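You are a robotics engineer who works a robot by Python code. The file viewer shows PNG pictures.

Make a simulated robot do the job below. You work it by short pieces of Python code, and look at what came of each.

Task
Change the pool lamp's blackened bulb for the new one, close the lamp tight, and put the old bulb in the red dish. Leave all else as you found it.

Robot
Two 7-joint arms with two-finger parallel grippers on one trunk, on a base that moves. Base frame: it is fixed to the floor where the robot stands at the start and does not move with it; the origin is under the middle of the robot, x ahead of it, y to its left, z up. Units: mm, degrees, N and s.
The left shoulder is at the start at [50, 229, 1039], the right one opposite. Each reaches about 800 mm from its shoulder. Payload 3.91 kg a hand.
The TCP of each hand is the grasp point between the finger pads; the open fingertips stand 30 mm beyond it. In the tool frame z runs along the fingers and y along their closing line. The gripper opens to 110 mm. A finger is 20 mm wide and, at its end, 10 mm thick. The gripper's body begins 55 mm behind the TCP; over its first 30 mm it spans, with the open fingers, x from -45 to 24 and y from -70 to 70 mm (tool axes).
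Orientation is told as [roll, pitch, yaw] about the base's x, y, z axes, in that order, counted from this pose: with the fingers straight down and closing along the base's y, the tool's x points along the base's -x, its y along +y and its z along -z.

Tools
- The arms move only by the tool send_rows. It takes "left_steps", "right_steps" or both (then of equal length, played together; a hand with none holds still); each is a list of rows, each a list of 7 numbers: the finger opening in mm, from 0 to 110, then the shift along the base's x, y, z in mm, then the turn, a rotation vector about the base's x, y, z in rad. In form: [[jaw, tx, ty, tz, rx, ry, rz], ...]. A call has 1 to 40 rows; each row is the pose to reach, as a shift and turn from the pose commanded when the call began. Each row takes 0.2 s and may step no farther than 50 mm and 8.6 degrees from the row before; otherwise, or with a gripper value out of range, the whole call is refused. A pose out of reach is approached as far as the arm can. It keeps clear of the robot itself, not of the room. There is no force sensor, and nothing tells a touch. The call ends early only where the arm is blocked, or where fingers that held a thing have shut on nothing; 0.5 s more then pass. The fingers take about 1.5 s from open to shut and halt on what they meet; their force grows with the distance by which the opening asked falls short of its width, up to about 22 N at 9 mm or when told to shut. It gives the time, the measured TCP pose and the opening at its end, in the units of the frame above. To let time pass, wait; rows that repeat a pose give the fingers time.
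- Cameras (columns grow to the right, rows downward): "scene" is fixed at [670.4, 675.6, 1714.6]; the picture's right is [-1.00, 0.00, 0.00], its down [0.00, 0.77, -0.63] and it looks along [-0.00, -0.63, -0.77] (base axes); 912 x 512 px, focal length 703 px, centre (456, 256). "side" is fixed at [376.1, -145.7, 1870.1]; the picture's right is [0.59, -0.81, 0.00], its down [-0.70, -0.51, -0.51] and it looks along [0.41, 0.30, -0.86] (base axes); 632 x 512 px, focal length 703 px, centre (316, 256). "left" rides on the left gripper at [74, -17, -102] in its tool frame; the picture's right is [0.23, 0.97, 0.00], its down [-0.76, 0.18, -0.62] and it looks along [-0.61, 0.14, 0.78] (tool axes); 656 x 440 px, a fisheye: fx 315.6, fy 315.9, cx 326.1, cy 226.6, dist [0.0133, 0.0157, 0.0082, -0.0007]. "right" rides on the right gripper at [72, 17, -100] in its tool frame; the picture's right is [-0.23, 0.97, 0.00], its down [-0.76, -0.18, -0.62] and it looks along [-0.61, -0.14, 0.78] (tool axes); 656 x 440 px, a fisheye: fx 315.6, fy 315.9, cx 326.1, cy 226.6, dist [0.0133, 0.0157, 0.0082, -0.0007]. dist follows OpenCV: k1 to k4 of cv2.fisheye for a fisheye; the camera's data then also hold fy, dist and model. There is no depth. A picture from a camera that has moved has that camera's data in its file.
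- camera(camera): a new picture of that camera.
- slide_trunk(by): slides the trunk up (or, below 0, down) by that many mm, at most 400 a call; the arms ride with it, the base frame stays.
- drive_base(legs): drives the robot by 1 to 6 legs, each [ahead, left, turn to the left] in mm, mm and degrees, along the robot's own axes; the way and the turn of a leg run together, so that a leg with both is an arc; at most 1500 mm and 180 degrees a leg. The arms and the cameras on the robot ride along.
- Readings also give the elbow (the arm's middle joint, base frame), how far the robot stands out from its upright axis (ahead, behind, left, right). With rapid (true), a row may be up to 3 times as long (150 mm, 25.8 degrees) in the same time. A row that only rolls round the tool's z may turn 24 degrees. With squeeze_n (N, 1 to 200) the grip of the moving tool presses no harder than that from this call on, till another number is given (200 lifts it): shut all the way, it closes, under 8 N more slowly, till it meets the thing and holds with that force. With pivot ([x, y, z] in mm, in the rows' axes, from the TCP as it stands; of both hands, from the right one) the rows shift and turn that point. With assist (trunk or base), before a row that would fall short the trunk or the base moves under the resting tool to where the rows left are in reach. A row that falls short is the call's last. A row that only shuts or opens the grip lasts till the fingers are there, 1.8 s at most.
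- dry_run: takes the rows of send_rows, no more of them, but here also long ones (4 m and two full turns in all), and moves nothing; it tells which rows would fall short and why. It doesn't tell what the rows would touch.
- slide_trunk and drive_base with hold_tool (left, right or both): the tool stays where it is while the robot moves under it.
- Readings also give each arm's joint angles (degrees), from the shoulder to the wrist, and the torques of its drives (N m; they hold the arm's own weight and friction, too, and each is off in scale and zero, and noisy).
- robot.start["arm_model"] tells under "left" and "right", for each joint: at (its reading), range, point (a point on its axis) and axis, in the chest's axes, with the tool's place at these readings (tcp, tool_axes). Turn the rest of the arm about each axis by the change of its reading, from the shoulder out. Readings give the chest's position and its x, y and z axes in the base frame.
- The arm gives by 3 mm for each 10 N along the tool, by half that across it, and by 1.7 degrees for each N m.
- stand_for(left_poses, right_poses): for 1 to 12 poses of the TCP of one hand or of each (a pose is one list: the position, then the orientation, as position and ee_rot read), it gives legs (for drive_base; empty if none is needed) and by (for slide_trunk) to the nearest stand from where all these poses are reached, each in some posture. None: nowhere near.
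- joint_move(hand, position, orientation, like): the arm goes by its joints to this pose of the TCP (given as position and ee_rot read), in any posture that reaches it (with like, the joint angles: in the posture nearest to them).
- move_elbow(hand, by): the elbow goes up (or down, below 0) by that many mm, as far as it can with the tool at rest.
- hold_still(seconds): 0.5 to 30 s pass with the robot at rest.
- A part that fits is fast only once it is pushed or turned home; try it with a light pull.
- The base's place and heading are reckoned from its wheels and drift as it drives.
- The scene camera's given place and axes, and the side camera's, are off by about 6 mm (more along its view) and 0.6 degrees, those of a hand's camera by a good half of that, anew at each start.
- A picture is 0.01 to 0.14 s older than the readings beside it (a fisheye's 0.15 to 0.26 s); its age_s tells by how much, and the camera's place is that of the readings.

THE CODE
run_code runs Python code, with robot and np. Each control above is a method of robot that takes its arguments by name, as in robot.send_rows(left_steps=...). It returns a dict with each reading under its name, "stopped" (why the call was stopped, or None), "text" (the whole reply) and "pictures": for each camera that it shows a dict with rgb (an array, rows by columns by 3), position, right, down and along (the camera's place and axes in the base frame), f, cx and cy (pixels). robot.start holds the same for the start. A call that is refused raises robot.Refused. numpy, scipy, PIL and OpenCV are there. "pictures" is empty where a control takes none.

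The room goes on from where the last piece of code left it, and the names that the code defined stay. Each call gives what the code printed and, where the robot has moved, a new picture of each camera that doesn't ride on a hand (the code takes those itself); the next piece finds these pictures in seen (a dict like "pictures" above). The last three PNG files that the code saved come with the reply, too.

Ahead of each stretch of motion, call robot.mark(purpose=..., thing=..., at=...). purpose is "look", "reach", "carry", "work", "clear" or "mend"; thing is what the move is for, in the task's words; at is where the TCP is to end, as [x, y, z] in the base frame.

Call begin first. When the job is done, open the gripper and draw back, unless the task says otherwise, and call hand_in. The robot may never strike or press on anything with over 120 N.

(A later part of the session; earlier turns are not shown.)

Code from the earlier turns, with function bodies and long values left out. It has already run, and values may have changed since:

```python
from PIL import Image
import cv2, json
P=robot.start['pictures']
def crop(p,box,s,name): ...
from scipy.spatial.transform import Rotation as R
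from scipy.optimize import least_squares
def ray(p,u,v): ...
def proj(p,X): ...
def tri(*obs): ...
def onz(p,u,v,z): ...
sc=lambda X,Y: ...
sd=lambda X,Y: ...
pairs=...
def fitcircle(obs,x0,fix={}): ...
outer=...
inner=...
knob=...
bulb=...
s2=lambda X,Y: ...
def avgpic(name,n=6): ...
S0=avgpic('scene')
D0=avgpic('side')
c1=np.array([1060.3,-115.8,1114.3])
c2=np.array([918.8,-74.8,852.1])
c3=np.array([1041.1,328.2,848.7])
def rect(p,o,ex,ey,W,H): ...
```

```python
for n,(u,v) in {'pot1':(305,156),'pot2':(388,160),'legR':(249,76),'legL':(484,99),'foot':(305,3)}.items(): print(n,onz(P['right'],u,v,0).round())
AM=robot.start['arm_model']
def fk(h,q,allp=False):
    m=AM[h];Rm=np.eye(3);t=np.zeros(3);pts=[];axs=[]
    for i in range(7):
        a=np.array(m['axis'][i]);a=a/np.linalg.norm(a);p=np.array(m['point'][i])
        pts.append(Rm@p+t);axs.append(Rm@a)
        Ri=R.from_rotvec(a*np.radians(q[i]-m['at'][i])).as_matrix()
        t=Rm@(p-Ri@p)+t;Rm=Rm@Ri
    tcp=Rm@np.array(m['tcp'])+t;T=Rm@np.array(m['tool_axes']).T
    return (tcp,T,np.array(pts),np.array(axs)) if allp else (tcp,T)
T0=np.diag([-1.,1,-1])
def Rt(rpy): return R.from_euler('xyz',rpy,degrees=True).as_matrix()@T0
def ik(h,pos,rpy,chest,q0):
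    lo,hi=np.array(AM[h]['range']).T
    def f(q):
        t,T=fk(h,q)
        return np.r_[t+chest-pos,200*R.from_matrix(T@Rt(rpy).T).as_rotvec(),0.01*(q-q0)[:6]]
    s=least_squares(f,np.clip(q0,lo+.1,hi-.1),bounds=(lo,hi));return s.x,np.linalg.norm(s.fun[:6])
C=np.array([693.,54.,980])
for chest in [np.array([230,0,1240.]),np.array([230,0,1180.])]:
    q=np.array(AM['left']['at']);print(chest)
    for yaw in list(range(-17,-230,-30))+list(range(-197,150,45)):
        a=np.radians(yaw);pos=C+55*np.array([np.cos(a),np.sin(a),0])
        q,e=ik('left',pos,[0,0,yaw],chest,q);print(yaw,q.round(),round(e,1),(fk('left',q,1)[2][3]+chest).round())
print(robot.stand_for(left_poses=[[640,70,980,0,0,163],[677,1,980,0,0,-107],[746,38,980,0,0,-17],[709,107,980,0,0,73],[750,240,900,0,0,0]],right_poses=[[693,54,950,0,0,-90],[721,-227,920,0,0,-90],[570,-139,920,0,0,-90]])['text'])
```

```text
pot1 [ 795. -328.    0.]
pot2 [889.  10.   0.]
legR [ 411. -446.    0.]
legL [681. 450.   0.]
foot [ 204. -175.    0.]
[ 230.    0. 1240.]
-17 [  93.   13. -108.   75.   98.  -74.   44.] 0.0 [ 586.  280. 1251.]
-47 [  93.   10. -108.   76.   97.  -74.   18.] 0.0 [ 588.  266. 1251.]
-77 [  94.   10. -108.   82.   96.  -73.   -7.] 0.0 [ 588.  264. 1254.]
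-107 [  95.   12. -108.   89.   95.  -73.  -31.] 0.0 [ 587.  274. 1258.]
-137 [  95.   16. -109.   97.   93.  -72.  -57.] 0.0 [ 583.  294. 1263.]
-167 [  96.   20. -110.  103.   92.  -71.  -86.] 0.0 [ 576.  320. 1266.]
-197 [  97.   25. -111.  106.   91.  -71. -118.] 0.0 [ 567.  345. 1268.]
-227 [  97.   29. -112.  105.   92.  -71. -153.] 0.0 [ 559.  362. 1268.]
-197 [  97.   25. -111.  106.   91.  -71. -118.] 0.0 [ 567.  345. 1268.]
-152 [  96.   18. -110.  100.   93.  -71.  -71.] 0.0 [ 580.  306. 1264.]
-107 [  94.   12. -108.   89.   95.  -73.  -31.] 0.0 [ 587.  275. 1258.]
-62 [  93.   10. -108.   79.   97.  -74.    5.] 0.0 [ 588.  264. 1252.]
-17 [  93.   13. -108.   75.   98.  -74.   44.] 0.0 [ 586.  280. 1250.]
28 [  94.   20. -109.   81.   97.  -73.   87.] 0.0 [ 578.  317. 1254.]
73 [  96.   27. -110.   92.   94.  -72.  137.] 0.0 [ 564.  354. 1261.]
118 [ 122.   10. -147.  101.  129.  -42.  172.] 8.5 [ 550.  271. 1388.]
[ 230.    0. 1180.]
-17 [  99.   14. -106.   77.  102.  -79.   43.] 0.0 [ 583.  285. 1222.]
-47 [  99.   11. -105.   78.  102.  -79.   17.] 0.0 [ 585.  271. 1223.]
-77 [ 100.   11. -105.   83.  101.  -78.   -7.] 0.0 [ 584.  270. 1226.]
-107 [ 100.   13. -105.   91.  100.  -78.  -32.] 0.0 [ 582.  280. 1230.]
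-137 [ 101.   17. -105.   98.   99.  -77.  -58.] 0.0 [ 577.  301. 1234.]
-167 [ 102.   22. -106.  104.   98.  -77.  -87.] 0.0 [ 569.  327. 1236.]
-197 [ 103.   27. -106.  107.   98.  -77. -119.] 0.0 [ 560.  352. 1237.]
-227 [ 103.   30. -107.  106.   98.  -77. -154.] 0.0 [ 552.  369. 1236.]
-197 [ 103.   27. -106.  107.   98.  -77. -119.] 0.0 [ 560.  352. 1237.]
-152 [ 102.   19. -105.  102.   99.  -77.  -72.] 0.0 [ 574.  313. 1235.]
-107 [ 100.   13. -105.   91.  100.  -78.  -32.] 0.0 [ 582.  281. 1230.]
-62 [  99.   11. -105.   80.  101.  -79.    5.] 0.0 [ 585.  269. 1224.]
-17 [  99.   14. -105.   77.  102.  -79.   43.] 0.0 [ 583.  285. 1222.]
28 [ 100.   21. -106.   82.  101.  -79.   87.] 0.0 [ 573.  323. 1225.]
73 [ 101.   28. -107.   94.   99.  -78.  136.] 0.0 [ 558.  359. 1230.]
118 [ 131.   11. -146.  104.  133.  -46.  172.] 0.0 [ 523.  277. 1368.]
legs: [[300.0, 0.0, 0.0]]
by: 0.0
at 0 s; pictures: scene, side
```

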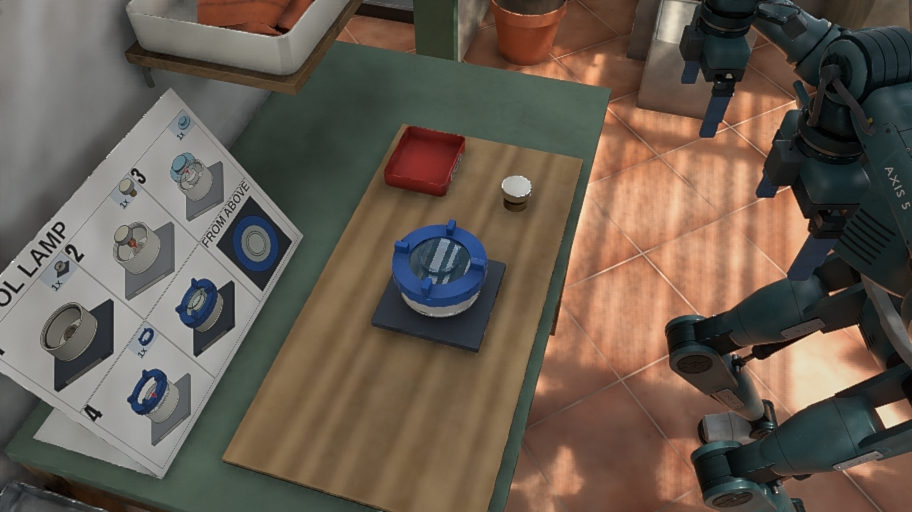

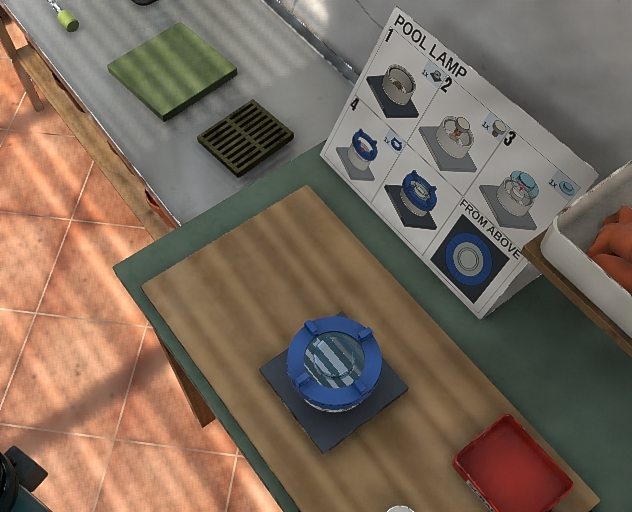

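```python
LOG=[]
def show(r,hs=('left','right')):
    global last
    last=r;LOG.append({k:v for k,v in r.items() if k!='pictures'})
    print('t',r['time'],'stopped',r['stopped'])
    for h in hs: print(h,r[h+'_position'],r[h+'_ee_rot'],r[h+'_gripper_width'],'q',r[h+'_joint angles'],'tau',r[h+'_joint torques'])
robot.mark(purpose='reach',thing='pool lamp',at=[552,159,1300])
r=robot.slide_trunk(by=150);print(r['text'])
r=robot.drive_base(legs=[[240,0,0]]);print(r['text']);last=r
L1=avgpic('left',3);R1=avgpic('right',3)
crop(L1,(0,0,656,440),2,'a.png');crop(R1,(0,0,656,440),2,'b.png')
```

```text
time: 2.4
left_position: [313.5, 159.6, 1300.9]
left_ee_rot: [0.0, 0.1, 0.0]
left_gripper_width: 109.9
left_joint angles: [133.7, 41.0, -83.4, 104.1, 133.6, -113.0, 74.4]
left_joint torques: [8.57, -2.51, 4.79, -4.36, 0.1, -0.08, -0.07]
left_elbow: [224.4, 415.8, 1359.6]
right_position: [327.6, -128.6, 1246.1]
right_ee_rot: [0.0, -0.1, 0.0]
right_gripper_width: 110.0
right_joint angles: [113.1, 35.4, -67.6, 109.3, -57.4, 115.0, -94.7]
right_joint torques: [8.49, -1.52, 5.46, -2.15, 0.12, 0.16, 0.09]
right_elbow: [289.8, -394.4, 1296.5]
trunk travel left (down, up): [-409.0, 94.0]
robot x, y, heading: [0.6, 2.6, -0.1]
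stands out: [373.0, 295.0, 480.0, 461.0]
chest position: [-1.7, -0.1, 1188.1]
chest axes: [[1.0, 0.0, -0.0001], [0.0, 1.0, 0.0], [0.0001, 0.0, 1.0]]
time: 4.6
left_position: [560.8, 160.6, 1301.4]
left_ee_rot: [0.0, 0.0, 0.2]
left_gripper_width: 109.9
left_joint angles: [133.7, 40.9, -83.4, 104.0, 133.7, -113.0, 74.4]
left_joint torques: [8.06, -1.65, 4.53, -4.23, 0.02, -0.03, -0.04]
left_elbow: [472.1, 417.9, 1361.5]
right_position: [577.0, -127.8, 1247.2]
right_ee_rot: [0.0, -0.1, 0.2]
right_gripper_width: 110.0
right_joint angles: [113.2, 35.3, -67.6, 109.2, -57.4, 115.1, -94.7]
right_joint torques: [8.54, -0.6, 5.44, -1.88, 0.09, 0.09, 0.11]
right_elbow: [537.9, -390.7, 1301.3]
trunk travel left (down, up): [-409.0, 94.0]
robot x, y, heading: [243.1, -0.3, 0.4]
stands out: [373.0, 295.0, 480.0, 460.0]
chest position: [247.6, 0.1, 1189.3]
chest axes: [[1.0, 0.0034, -0.0004], [-0.0034, 1.0, 0.0], [0.0004, 0.0, 1.0]]
at 5 s; pictures: scene, side, a.png, b.png
```

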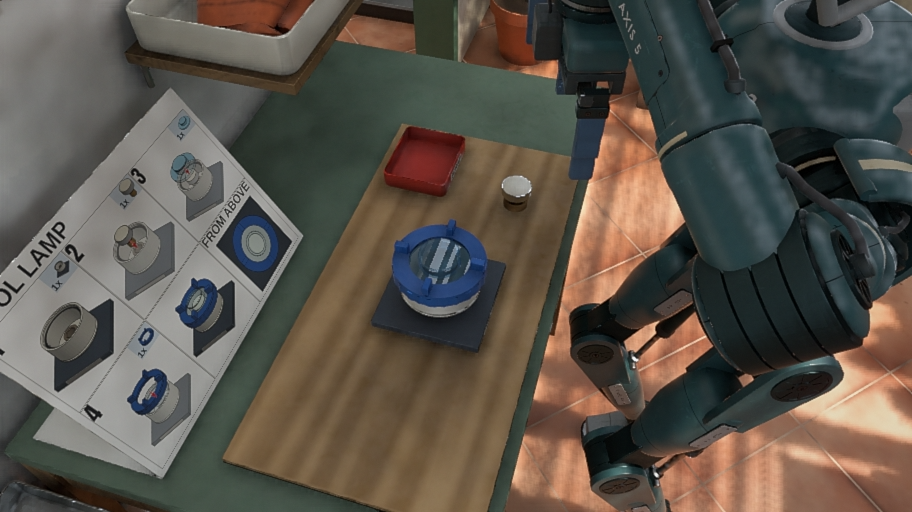

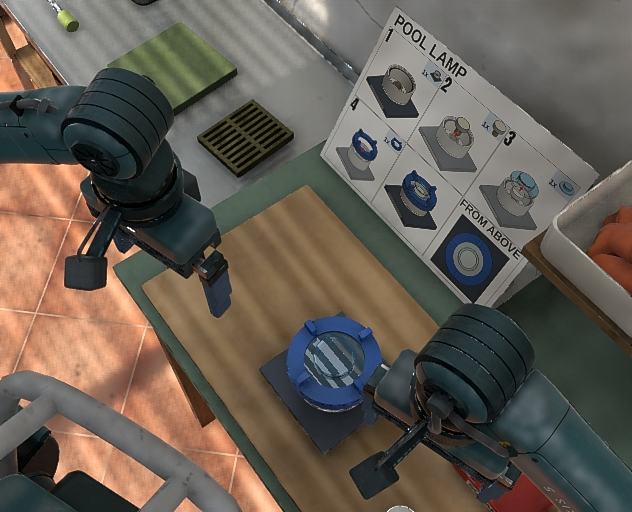

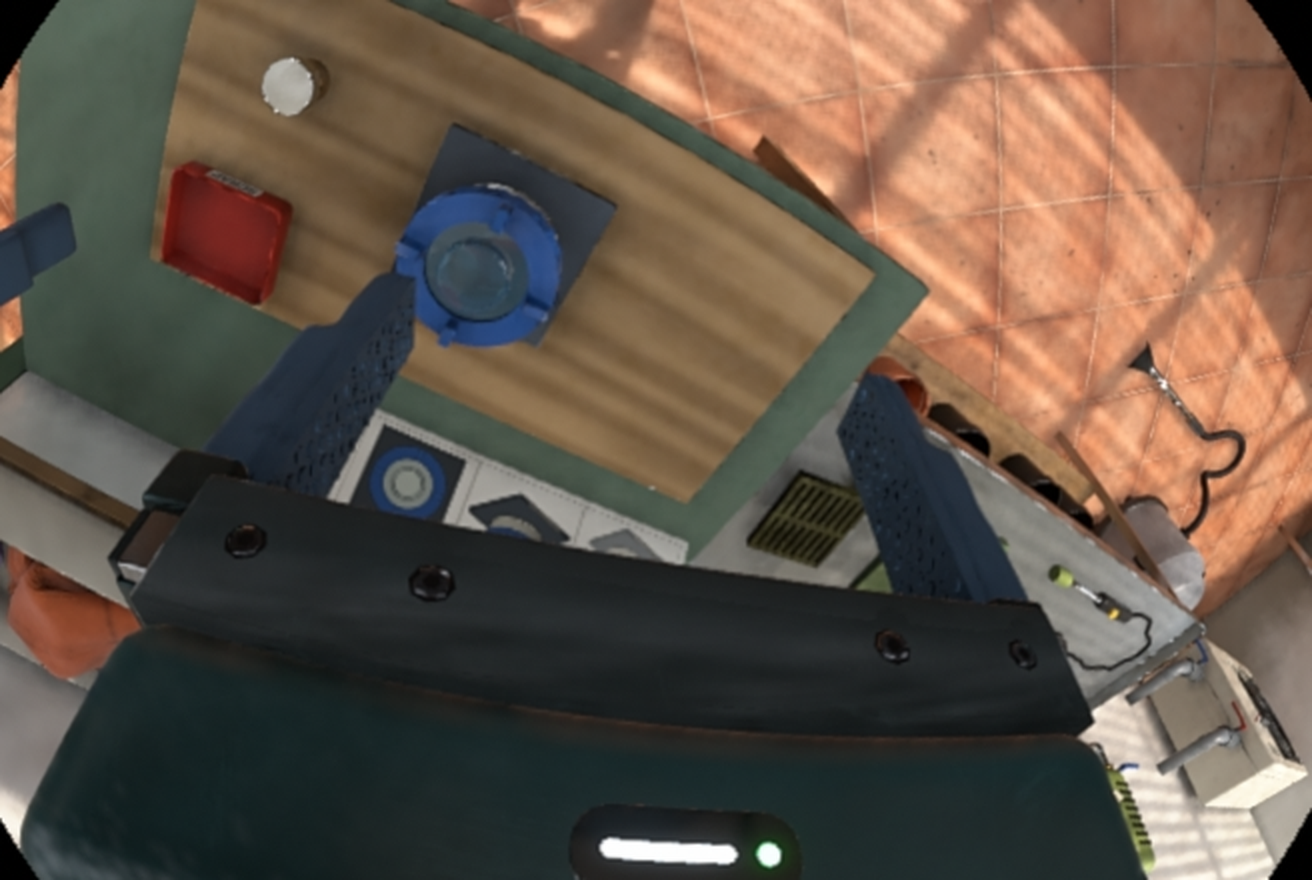

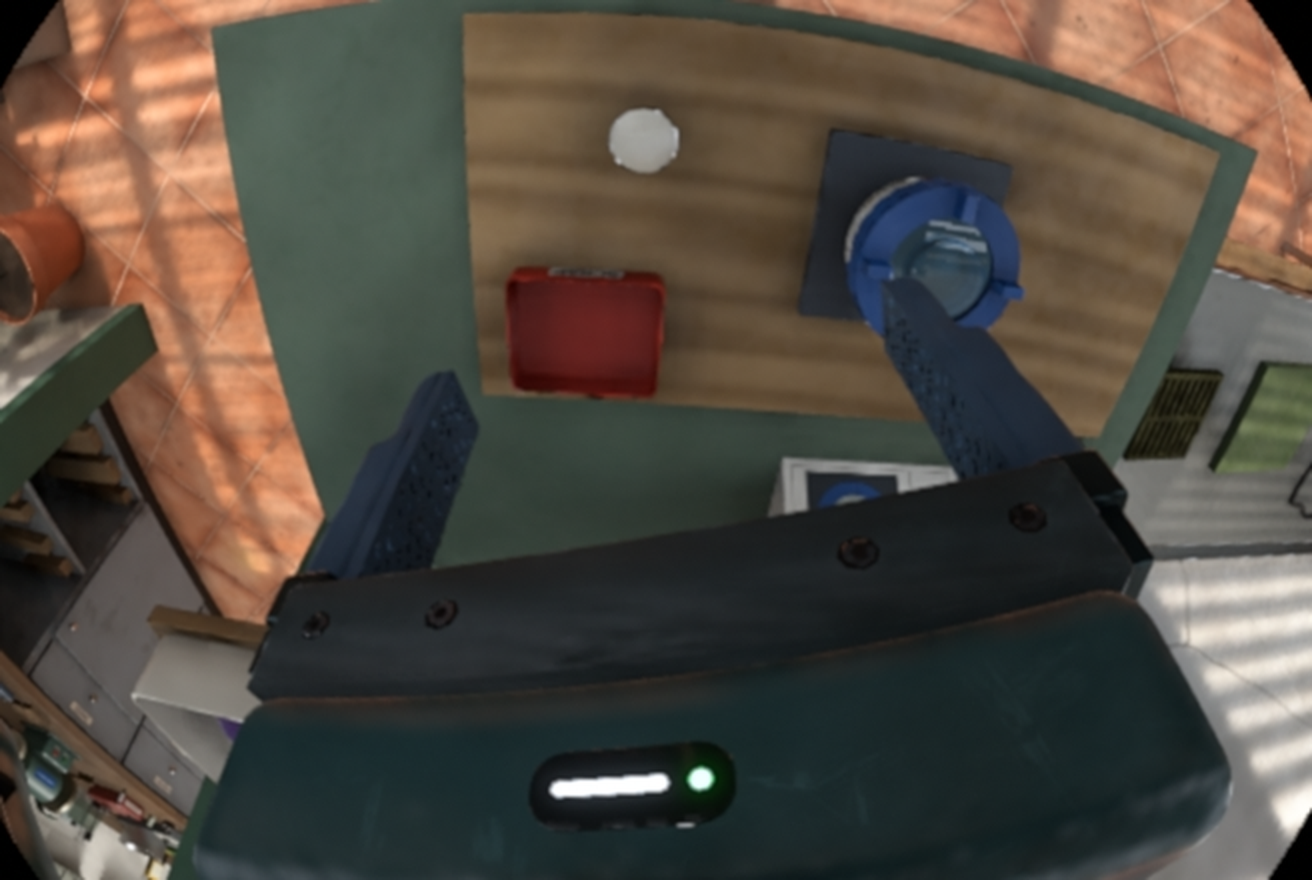

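```python
S1=seen['scene'];D1=seen['side'];st1=dict(last)
print('L ring centre',onz(L1,476/2,271/2,949),'pl--',onz(L1,454/2,124/2,873),'pl-+',onz(L1,617/2,207/2,873),'pl++',onz(L1,538/2,348/2,873),'bulb',onz(L1,288/2,86/2,900))
print('R pl--',onz(R1,831/2,131/2,873),'pl-+',onz(R1,1012/2,166/2,873),'bulb',onz(R1,644/2,140/2,900))
print(tri((L1,288/2,86/2),(R1,644/2,140/2)),tri((L1,454/2,124/2),(R1,831/2,131/2)),tri((L1,617/2,207/2),(R1,1012/2,166/2)))
CMD={h:dict(p=np.array(last[h+'_position'],float),yaw=last[h+'_ee_rot'][2],jaw=110.) for h in('left','right')}
from scipy.interpolate import PchipInterpolator
def path(h,wps,n=None,vmax=40,wmax=8.3,ease=True):
    """wps: list of (pos,yaw,jaw); smooth path through them -> absolute rows [x,y,z,yaw,jaw]"""
    c=CMD[h];W=np.array([np.r_[c['p'],c['yaw'],c['jaw']]]+[np.r_[p,y,j] for p,y,j in wps],float)
    d=np.diff(W,axis=0);seg=np.maximum(np.maximum(np.linalg.norm(d[:,:3],axis=1)/vmax,abs(d[:,3])/wmax),.3)
    s=np.r_[0,np.cumsum(seg)];f=PchipInterpolator(s/s[-1],W)
    def make(n):
        v=np.ones(n)
        if ease and n>=3: v[0]=.55;v[-1]=.45
        if ease and n>=6: v[-2]=.8
        return f(np.cumsum(v)/v.sum())
    if n: return make(n)
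    for n in range(max(1,int(s[-1])),200):
        A=make(n);dd=np.diff(np.vstack([W[0],A]),axis=0)
        if np.linalg.norm(dd[:,:3],axis=1).max()<=vmax*1.05 and abs(dd[:,3]).max()<=wmax*1.02: return A
def torows(h,A):
    c=CMD[h];return [[float(np.clip(a[4],0,110)),*map(float,a[:3]-c['p']),0.,0.,float(np.radians(a[3]-c['yaw']))] for a in A]
def run(dry=False,left=None,right=None,**kw):
    AA={h:A for h,A in(('left',left),('right',right)) if A is not None}
    args={h+'_steps':torows(h,A) for h,A in AA.items()}
    if dry: print(robot.dry_run(**args)['text']);return
    r=robot.send_rows(**args,**kw)
    for h,A in AA.items(): CMD[h]=dict(p=np.array(A[-1][:3]),yaw=A[-1][3],jaw=A[-1][4])
    show(r,tuple(AA))
    for h in AA: print('  cmd',CMD[h]['p'].round(1),round(CMD[h]['yaw'],1),'err',(np.array(r[h+'_position'])-CMD[h]['p']).round(1))
    if r['stopped']: print(r['text'])
    return r
def lug(yaw,z,Cxy=None,rad=55):
    c=C[:2] if Cxy is None else Cxy;a=np.radians(yaw);return np.array([c[0]+rad*np.cos(a),c[1]+rad*np.sin(a),z])
A=path('left',[(lug(-197,1030),-197,34)]);print(len(A))
B=path('right',[([590,-235,1090],-90,90)],n=len(A))
run(True,A,B)
```

```text
L ring centre [694.12349565  51.6899985  949.        ] pl-- [597.34808389   1.41879449 873.        ] pl-+ [644.48147223 150.31470643 873.        ] pl++ [797.30604991 104.27603792 873.        ] bulb [ 573.91772124 -140.3954696   900.        ]
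R pl-- [604.37102958   2.10717703 873.        ] pl-+ [648.81553102 153.5355408  873.        ] bulb [ 580.97300099 -134.31402564  900.        ]
(array([ 575.3, -133.6,  912.6]), [3.5, 3.5]) (array([600.5,   1.6, 874.6]), [3.4, 3.4]) (array([645. , 150.2, 878.5]), [2.0, 2.0])
25
every row is in reach
at 5 s; pictures: scene, side
```

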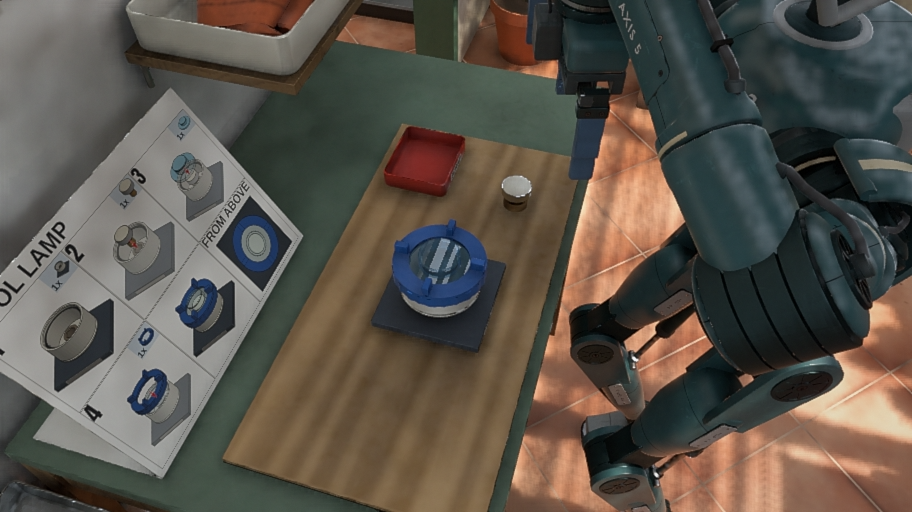

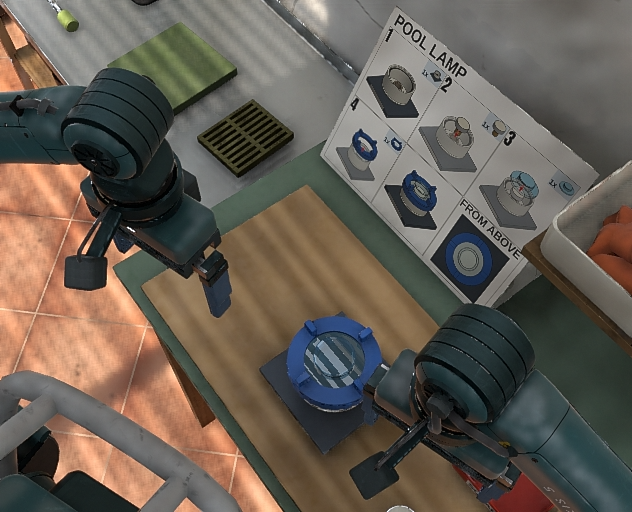

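```python
C=np.array([696.,53.5,949.])
A=path('left',[(lug(-197,1020),-197,34)])
B=path('right',[([600,-215,1100],0,90)],n=len(A))
robot.mark(purpose='reach',thing="pool lamp's ring",at=lug(-197,981).tolist())
r=run(False,A,B)
L2=avgpic('left',3);R2=avgpic('right',3);S2=avgpic('scene',3);D2=avgpic('side',3);st2=dict(last)
crop(L2,(0,0,656,440),2,'a.png');crop(R2,(0,0,656,440),2,'b.png')
```

```text
t 10.0 stopped None
left [643.6, 71.2, 1020.7] [0.0, -0.2, 162.9] 34.8 q [90.8, 29.0, -87.1, 109.9, 92.0, -92.9, -116.3] tau [12.29, -0.16, 6.79, -0.33, -0.01, -0.06, 0.0]
right [600.2, -214.5, 1100.5] [-0.1, 0.1, -0.2] 91.5 q [108.2, 58.4, -89.4, 124.8, -72.9, 97.6, -112.0] tau [7.06, -2.73, 5.66, -0.97, -0.01, -0.03, 0.07]
  cmd [ 643.4   69.6 1020. ] -197.0 err [0.2 1.6 0.7]
  cmd [ 600. -215. 1100.] 0.0 err [0.2 0.5 0.5]
at 10 s; pictures: scene, side, a.png, b.png
```

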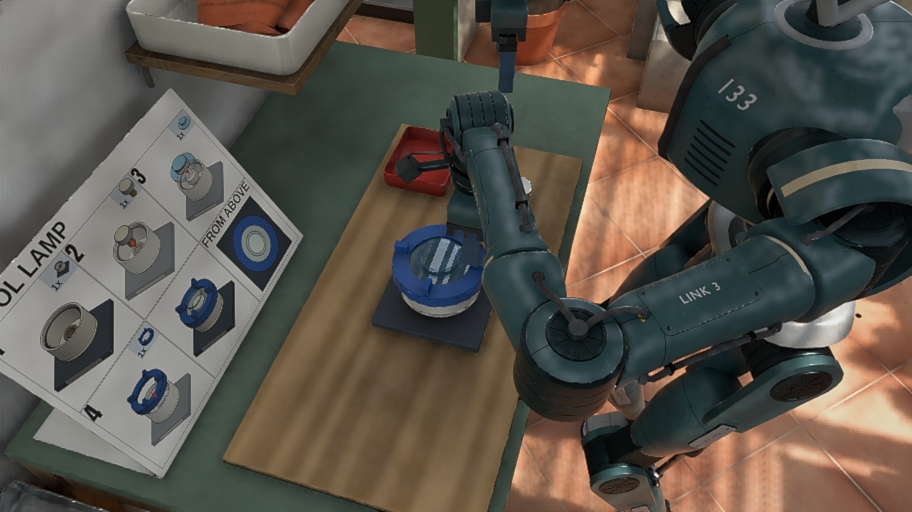

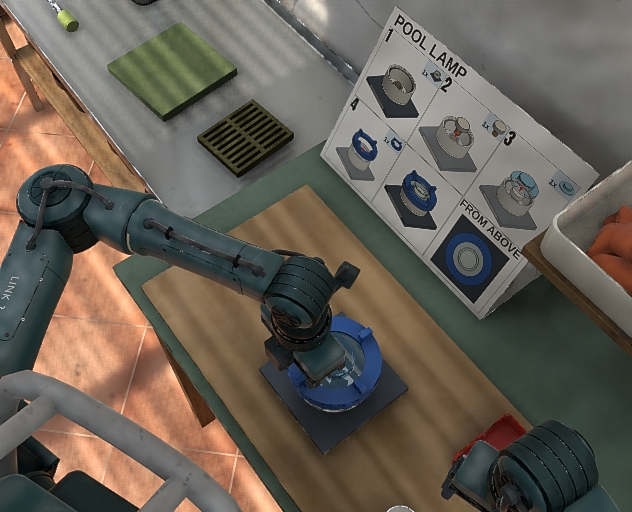

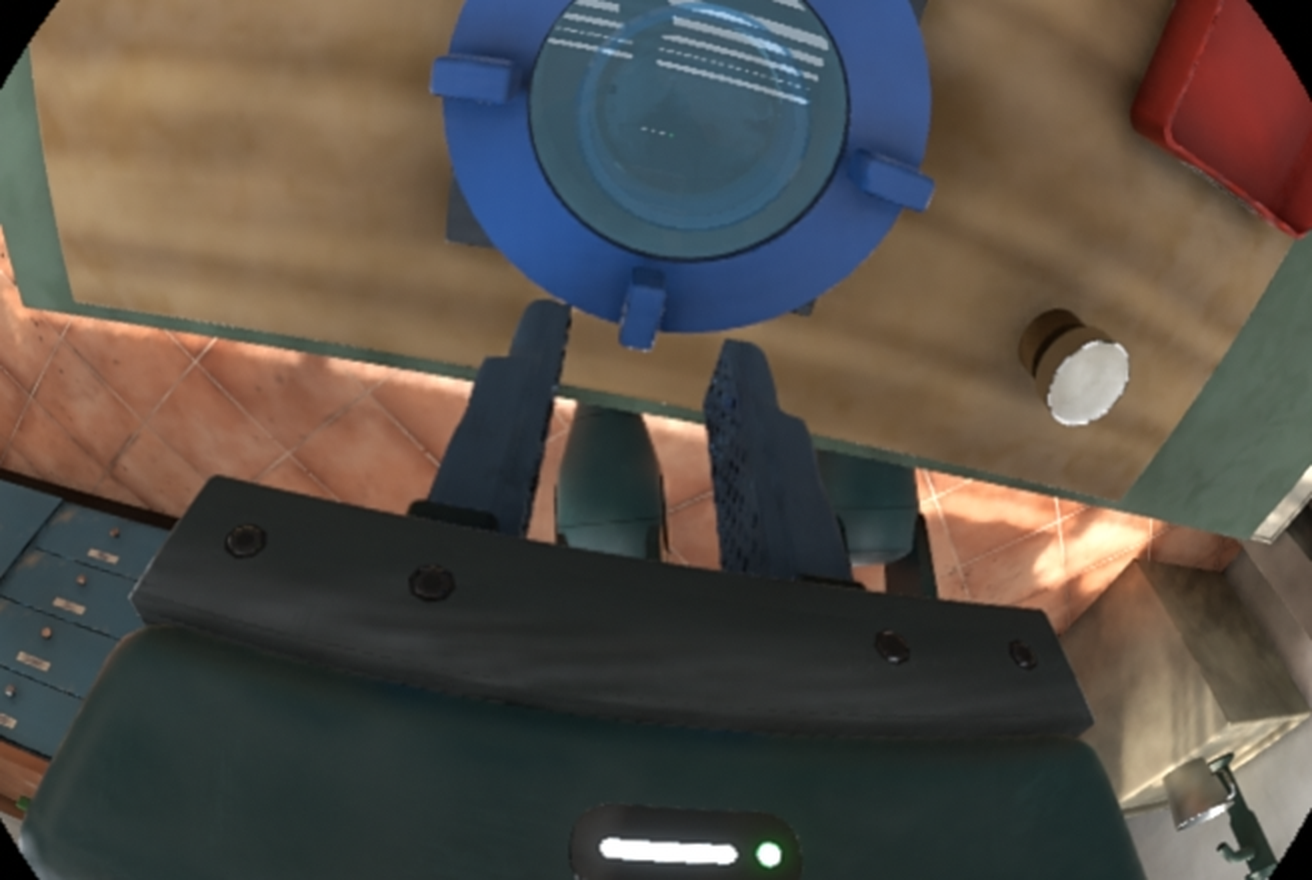

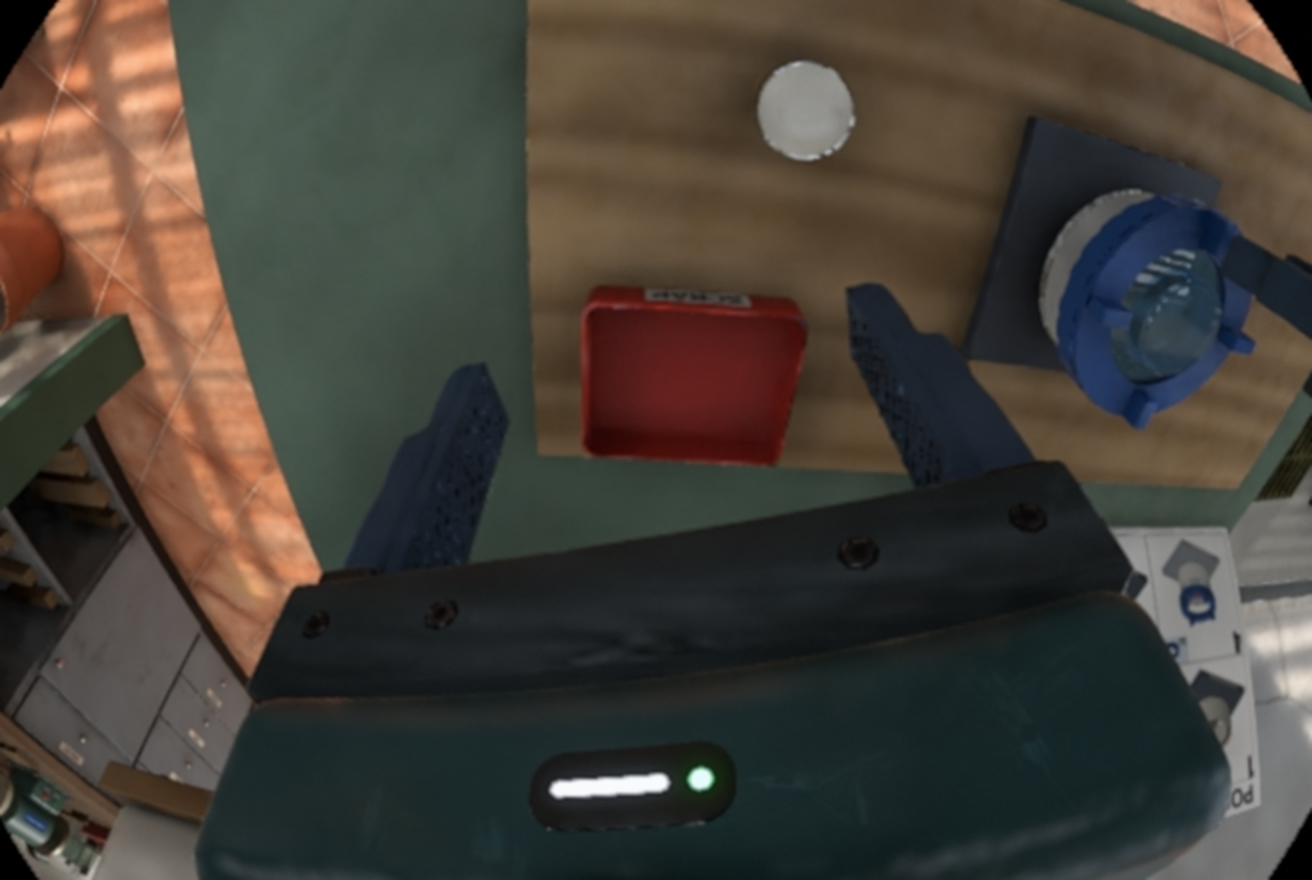

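```python
def crop(p,box,s,name,g=1.0,pts=None):
    a=p['rgb'] if g==1 else (255*(p['rgb']/255.)**g).astype(np.uint8)
    im=Image.fromarray(a).crop(box); im=np.array(im.resize((int(im.width*s),int(im.height*s)),Image.LANCZOS))
    if pts is not None:
        q=(proj(p,pts)+(.5 if p.get('model') else 0)-box[:2])*s
        for x,y in q:
            if np.isfinite(x) and abs(x)<1e4 and abs(y)<1e4: cv2.circle(im,(int(round(x)),int(round(y))),2,(255,255,0),-1)
    Image.fromarray(im).save(name)
def tool2w(st,h,X): return np.atleast_2d(X)@Rt(st[h+'_ee_rot']).T+st[h+'_position']
def fpts(st,h):
    w=st[h+'_gripper_width']/2
    return tool2w(st,h,[[x,s*y,z] for s in(1,-1) for x in(10,-10) for y in(w,w+10) for z in (30,)])
crop(L2,(210,110,430,300),6,'a.png',.6,fpts(st2,'left'))
crop(R2,(170,120,520,300),4,'b.png',.6,fpts(st2,'right'))
crop(L1,(100,50,500,300),4,'c.png',.6,fpts(st1,'left'))
```

```text
at 10 s; pictures: a.png, b.png, c.png
```

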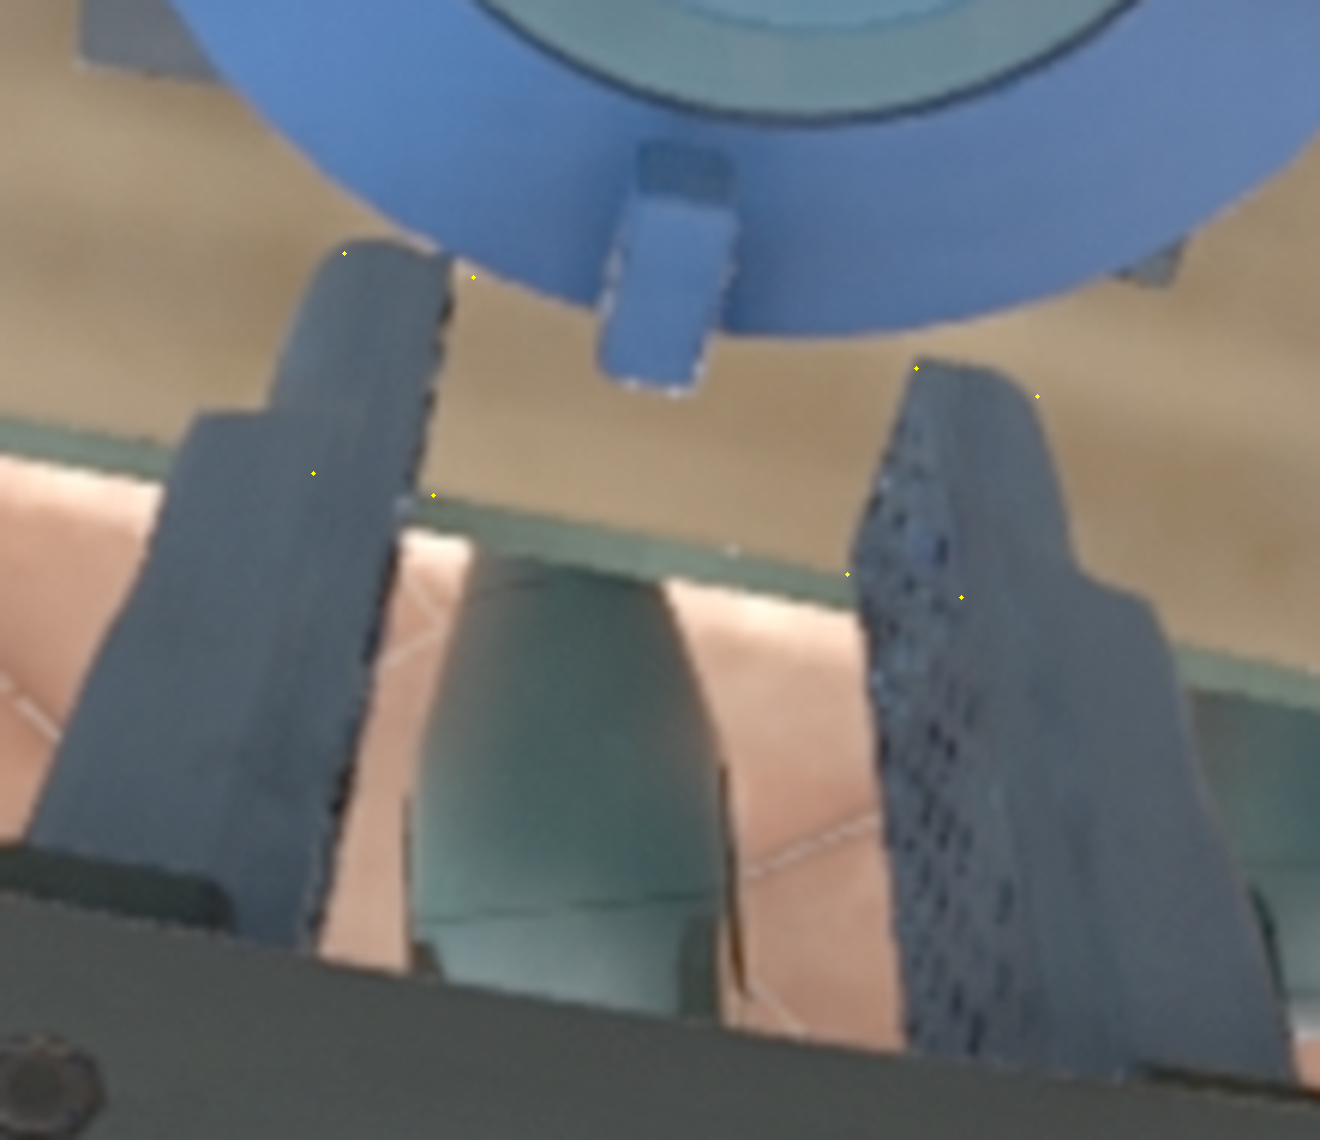

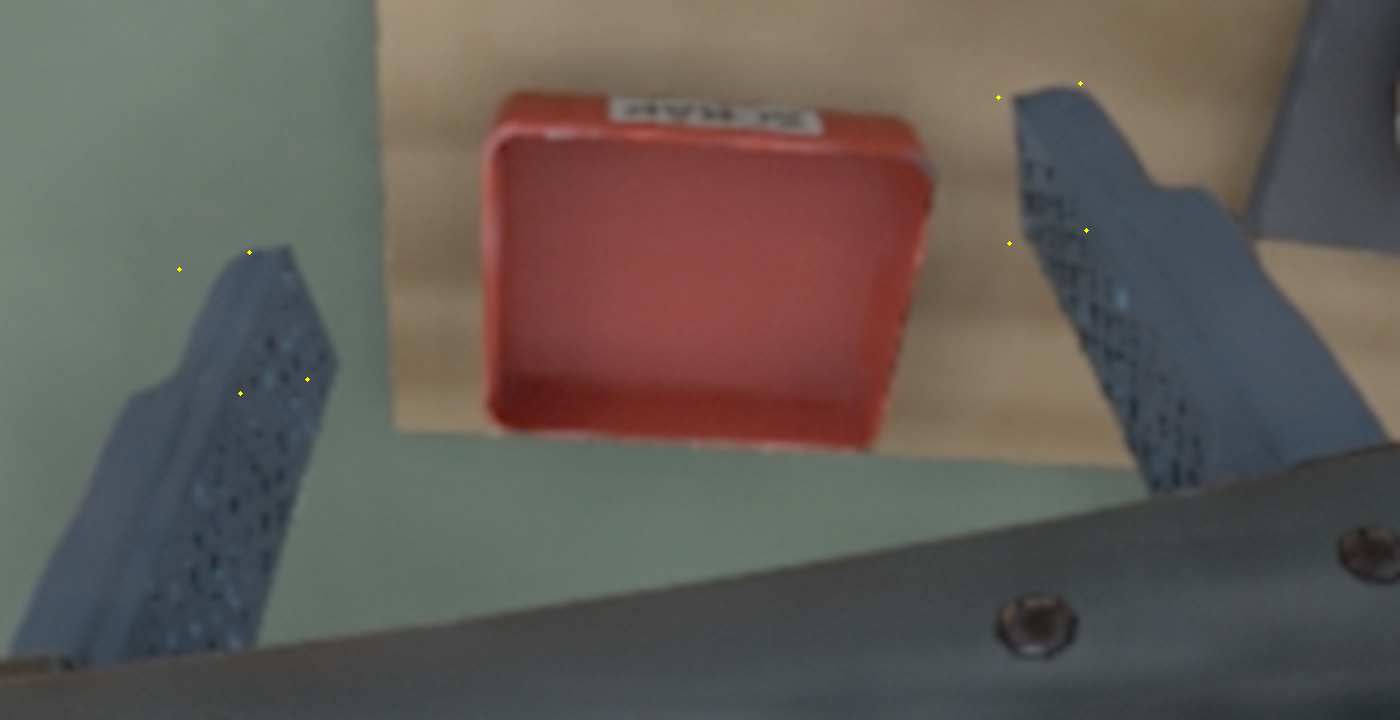

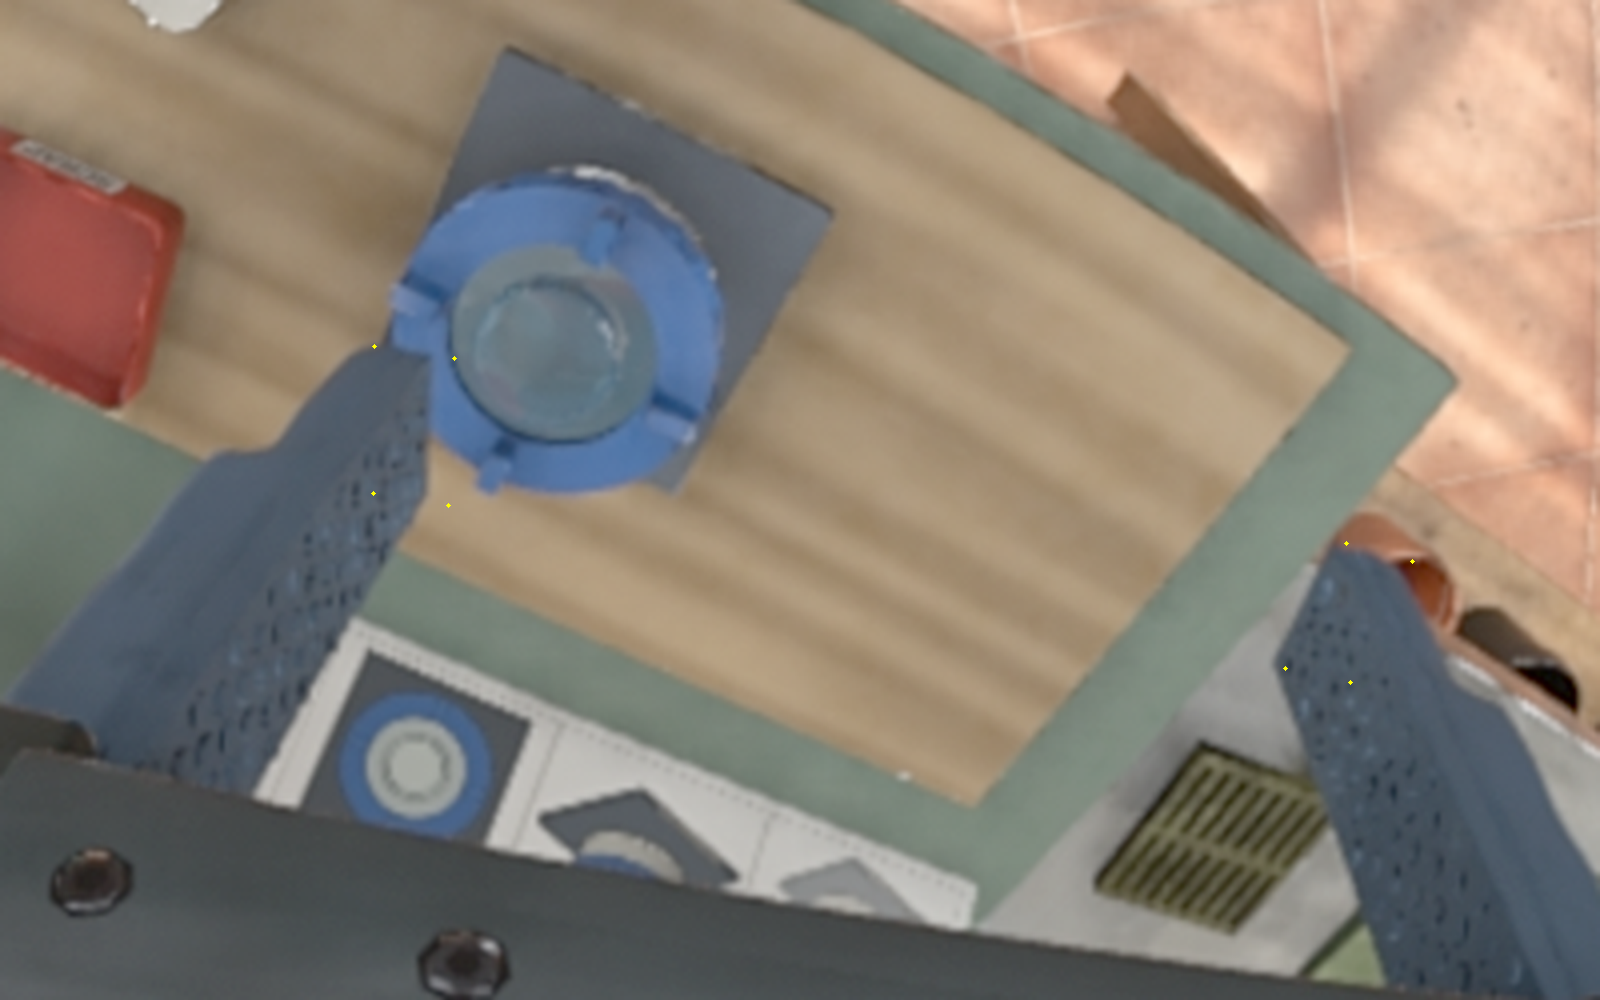

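```python
from scipy.ndimage import map_coordinates, gaussian_filter1d
V={'L1':('left',L1,st1),'L2':('left',L2,st2),'R1':('right',R1,st1),'R2':('right',R2,st2),'S':('scene',S0,None),'D':('side',D0,None)}
CAL={k:np.zeros(6) for k in('left','right','scene','side')}
def corr(name,p,st,cal=None):
    c=(cal or CAL)[name];q=dict(p);T=Rt(st[name+'_ee_rot']) if st is not None and name in('left','right') else np.eye(3)
    q['position']=p['position']+T@c[:3];Rm=R.from_rotvec(T@np.radians(c[3:])).as_matrix()
    for k in('right','down','along'): q[k]=Rm@p[k]
    return q
def cproj(p,X): return proj(p,X)+(.5 if p.get('model') else 0)
def conz(p,u,v,z):
    o=.5 if p.get('model') else 0
    return onz(p,u-o,v-o,z)
h2=lambda x,y:(x/2,y/2)
PT={'pl--':{'L1':h2(454,124),'R1':h2(833,131),'R2':h2(1037,118),'L2':h2(810,315),'S':sc(778,768)[1:],'D':sd(443,920)[1:]},
'pl-+':{'L1':h2(617,207),'R1':h2(1012,166),'R2':h2(1221,183),'L2':h2(446,241),'S':sc(643,1193)[1:],'D':sd(55,412)[1:]},
'pl++':{'L1':h2(538,347),'S':sc(108,1058)[1:],'D':sd(553,67)[1:]},
'b--':{'R1':h2(464,14),'L2':h2(1123,500),'S':(583,159)},
'b-+':{'L1':h2(875,274),'R1':h2(1219,153),'L2':h2(75,302),'D':(143,286)},
'b++':{'L1':h2(687,503),'R2':h2(1236,489),'R1':h2(1101,438),'S':(223,460),'D':(307,185)},
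'b+-':{'L1':h2(151,257),'R1':h2(482,394),'R2':h2(537,455),'S':sc(263,68)[1:],'D':s2(1154,551)[1:]},
't--':{'R1':h2(213,29),'S':(611,88)},
't-+':{'L1':h2(929,292),'R1':h2(1257,151),'L2':h2(22,307),'D':(113,266)},
'lug-x':{'L2':(210+667/6,110+293/6),'L1':(100+602/4,50+245/4),'S':sc(640,757)[1:],'D':sd(312,472)[1:]},
'lug+y':{'L2':h2(471,80),'L1':(100+670/4,50+425/4),'S':sc(385,866)[1:],'D':sd(362,158)[1:]},
'lug-y':{'L2':h2(897,184),'L1':(100+415/4,50+303/4),'S':sc(507,570)[1:],'D':sd(660,522)[1:]},
'bulb':{'L1':h2(288,86),'L2':h2(1088,383),'R1':h2(644,140),'R2':h2(806,110),'S':sc(834,381)[1:]}}
bx=lambda b,s:(lambda x,y:(b[0]+x/s,b[1]+y/s))
f2=bx((210,110),6);f1=bx((100,50),4);g2=bx((170,120),4)
FT=[('L2',1,-1,f2(455,255)),('L2',1,1,f2(920,358)),('L2',-1,1,f2(850,560)),('L1',1,-1,f1(430,355)),('L1',-1,-1,f1(425,495)),('L1',1,1,f1(1335,545)),('L1',-1,1,f1(1275,665)),
('R2',1,-1,g2(289,245)),('R2',-1,-1,g2(339,365)),('R2',1,1,g2(1014,97)),('R2',-1,1,g2(1023,232)),('R1',1,-1,h2(454,372)),('R1',-1,-1,h2(479,428)),('R1',1,1,h2(882,283)),('R1',-1,1,h2(884,343))]
SCR={'L1':[h2(245,540),h2(431,582),h2(891,646),h2(1021,654)],'R1':[h2(316,623),h2(441,613),h2(857,552),h2(1028,516)]}
def circ(c,r,ang): a=np.radians(ang);return np.c_[c[0]+r*np.cos(a),c[1]+r*np.sin(a),np.full(len(a),c[2])]
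def edges(p,ch,c,r,ang,w=6,sign=-1,thr=0):
    out=[];rr=np.arange(r-w,r+w,.1)
    for a in np.radians(ang):
        X=np.c_[c[0]+rr*np.cos(a),c[1]+rr*np.sin(a),np.full(len(rr),c[2])];q=cproj(p,X)
        if q.min()<1 or q[:,0].max()>ch.shape[1]-1 or q[:,1].max()>ch.shape[0]-1: continue
        g=sign*gaussian_filter1d(map_coordinates(ch,[q[:,1]-.5,q[:,0]-.5],order=1),5,order=1);i=g.argmax()
        if g[i]>thr: out.append(q[i])
    return np.array(out)
def blue(p): a=p['rgb'].astype(float);return a[...,2]-a[...,1]
angs=np.array([a for a in range(0,360,4) if 14<(a+17)%90<76])
CE={'L2':edges(L2,blue(L2),C,66.5,angs),'L1':edges(L1,blue(L1),C,66.5,angs[(angs<60)])}
CI={'L2':edges(L2,blue(L2),C,43,angs,sign=1),'L1':edges(L1,blue(L1),C,43,angs[(angs>80)&(angs<240)],sign=1)}
names=list(PT);X0=np.array([tri(*[(V[k][1],*uv) for k,uv in PT[n].items()])[0] for n in names])
def unpack(x):
    cal={k:x[6*i:6*i+6] for i,k in enumerate(CAL)};return cal,x[24:27],x[27:31],x[31:36],x[36:48].reshape(4,3),x[48:].reshape(-1,3)
def res(x):
    cal,ft,scr,ring,dv,X=unpack(x);cams={k:corr(*v,cal) for k,v in V.items()};o=[]
    for k,sx,sy,uv in FT:
        h,_,st=V[k];o+=list((cproj(cams[k],tool2w(st,h,[sx*ft[0],sy*(st[h+'_gripper_width']/2+ft[1]),ft[2]]))[0]-uv)/.7)
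    for k,uvs in SCR.items():
        h,_,st=V[k];o+=list(((cproj(cams[k],tool2w(st,h,[[scr[0],y,scr[1]] for y in(-scr[3],-scr[2],scr[2],scr[3])]))-uvs)/1.).ravel())
    for i,k in enumerate(['L1','L2','R1','R2']): cams[k]['position']=cams[k]['position']+dv[i]
    o+=list(dv.ravel()/.6)
    for i,n in enumerate(names):
        for k,uv in PT[n].items(): o+=list((cproj(cams[k],X[i])[0]-uv)/.6)
    for E,rad in((CE,ring[3]),(CI,ring[4])):
        for k,q in E.items():
            for uv in q[::2]: o.append((np.hypot(*(conz(cams[k],*uv,ring[2])[:2]-ring[:2]))-rad)/(.5 if k=='L2' else 1.))
    for k in cal: o+=list(cal[k]/([2.5]*3+[.3]*3 if k in('left','right') else [7]*3+[.6]*3))
    o+=list((ft-[10,0,30])/[.7,.7,.5]);o+=[(scr[0]-24)/3]
    return np.array(o)
x0=np.r_[np.zeros(24),10,0,30,24,-62,20,50,C,66.5,43,np.zeros(12),X0.ravel()]
s=least_squares(res,x0,loss='soft_l1',x_scale='jac');cal,ft,scr,ring,dv,X=unpack(s.x)
np.set_printoptions(precision=2,suppress=True,linewidth=160)
print(cal,ft,scr,ring,dv,sep='\n');print(dict(zip(names,X)));print(np.sqrt(np.mean(s.fun**2)),np.sort(abs(s.fun))[-8:],np.argsort(abs(s.fun))[-8:])
print('sd',np.sqrt(np.diag(np.linalg.inv(s.jac.T@s.jac)))[[0,1,2,6,7,8,31,32,33]])
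```

```text
{'left': array([ 0.1 ,  1.12, -1.38, -0.12,  0.11, -0.28]), 'right': array([ 2.74, -2.37, -9.93,  0.08,  0.71,  0.15]), 'scene': array([-0.38, -2.81, -4.75, -0.11, -0.32, -0.06]), 'side': array([ 2.96, -0.79,  2.06,  0.13,  0.16, -0.12])}
[ 9.66  1.36 30.14]
[ 21.52 -62.8   25.98  47.41]
[694.64  53.88 950.99  65.57  42.52]
[[-0.42 -0.12  0.03]
 [ 0.11  0.04  0.01]
 [ 0.2   0.1   0.07]
 [ 0.03  0.   -0.11]]
{'pl--': array([595.94,   1.4 , 875.14]), 'pl-+': array([641.89, 152.84, 875.82]), 'pl++': array([793.27, 106.8 , 875.51]), 'b--': array([ 447.79, -246.06,  860.09]), 'b-+': array([645.87, 400.17, 861.6 ]), 'b++': array([969.08, 304.74, 858.52]), 'b+-': array([ 770.71, -345.51,  859.17]), 't--': array([ 366.54, -459.94,  849.79]), 't-+': array([648.88, 472.27, 848.17]), 'lug-x': array([642.22,  70.15, 964.8 ]), 'lug+y': array([710.72, 106.21, 964.66]), 'lug-y': array([678.5 ,   1.15, 963.53]), 'bulb': array([ 572.94, -138.19,  900.84])}
0.833832794543188 [2.24 2.29 2.38 3.01 3.44 3.97 4.8  4.88] [  4   3 243   2   1 241  29   0]
sd [0.84 0.32 1.04 0.92 0.36 1.1  0.6  0.49 1.32]
at 10 s; pictures: none, as the robot has not moved
```

```python
import time
def snap(name,n=3):
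    rs=[robot.camera(camera=name) for i in range(n)]
    p=dict(rs[-1]['pictures'][name]);p['rgb']=np.mean([q['pictures'][name]['rgb'].astype(float) for q in rs],0).round().astype(np.uint8);return p,rs[-1]
L3,st3=snap('left');print(st3['text'])
R3,_=snap('right')
print(L3['position'],L2['position'],R3['position'],R2['position'])
crop(L3,(210,110,430,300),6,'a.png',.6)
crop(R3,(170,120,520,300),4,'b.png',.6)
```

```text
taken
[ 719.5   63.6 1119.8] [ 719.5   63.6 1119.8] [ 526.2 -197.4 1201.8] [ 526.2 -197.4 1201.8]
at 10 s; pictures: a.png, b.png
```

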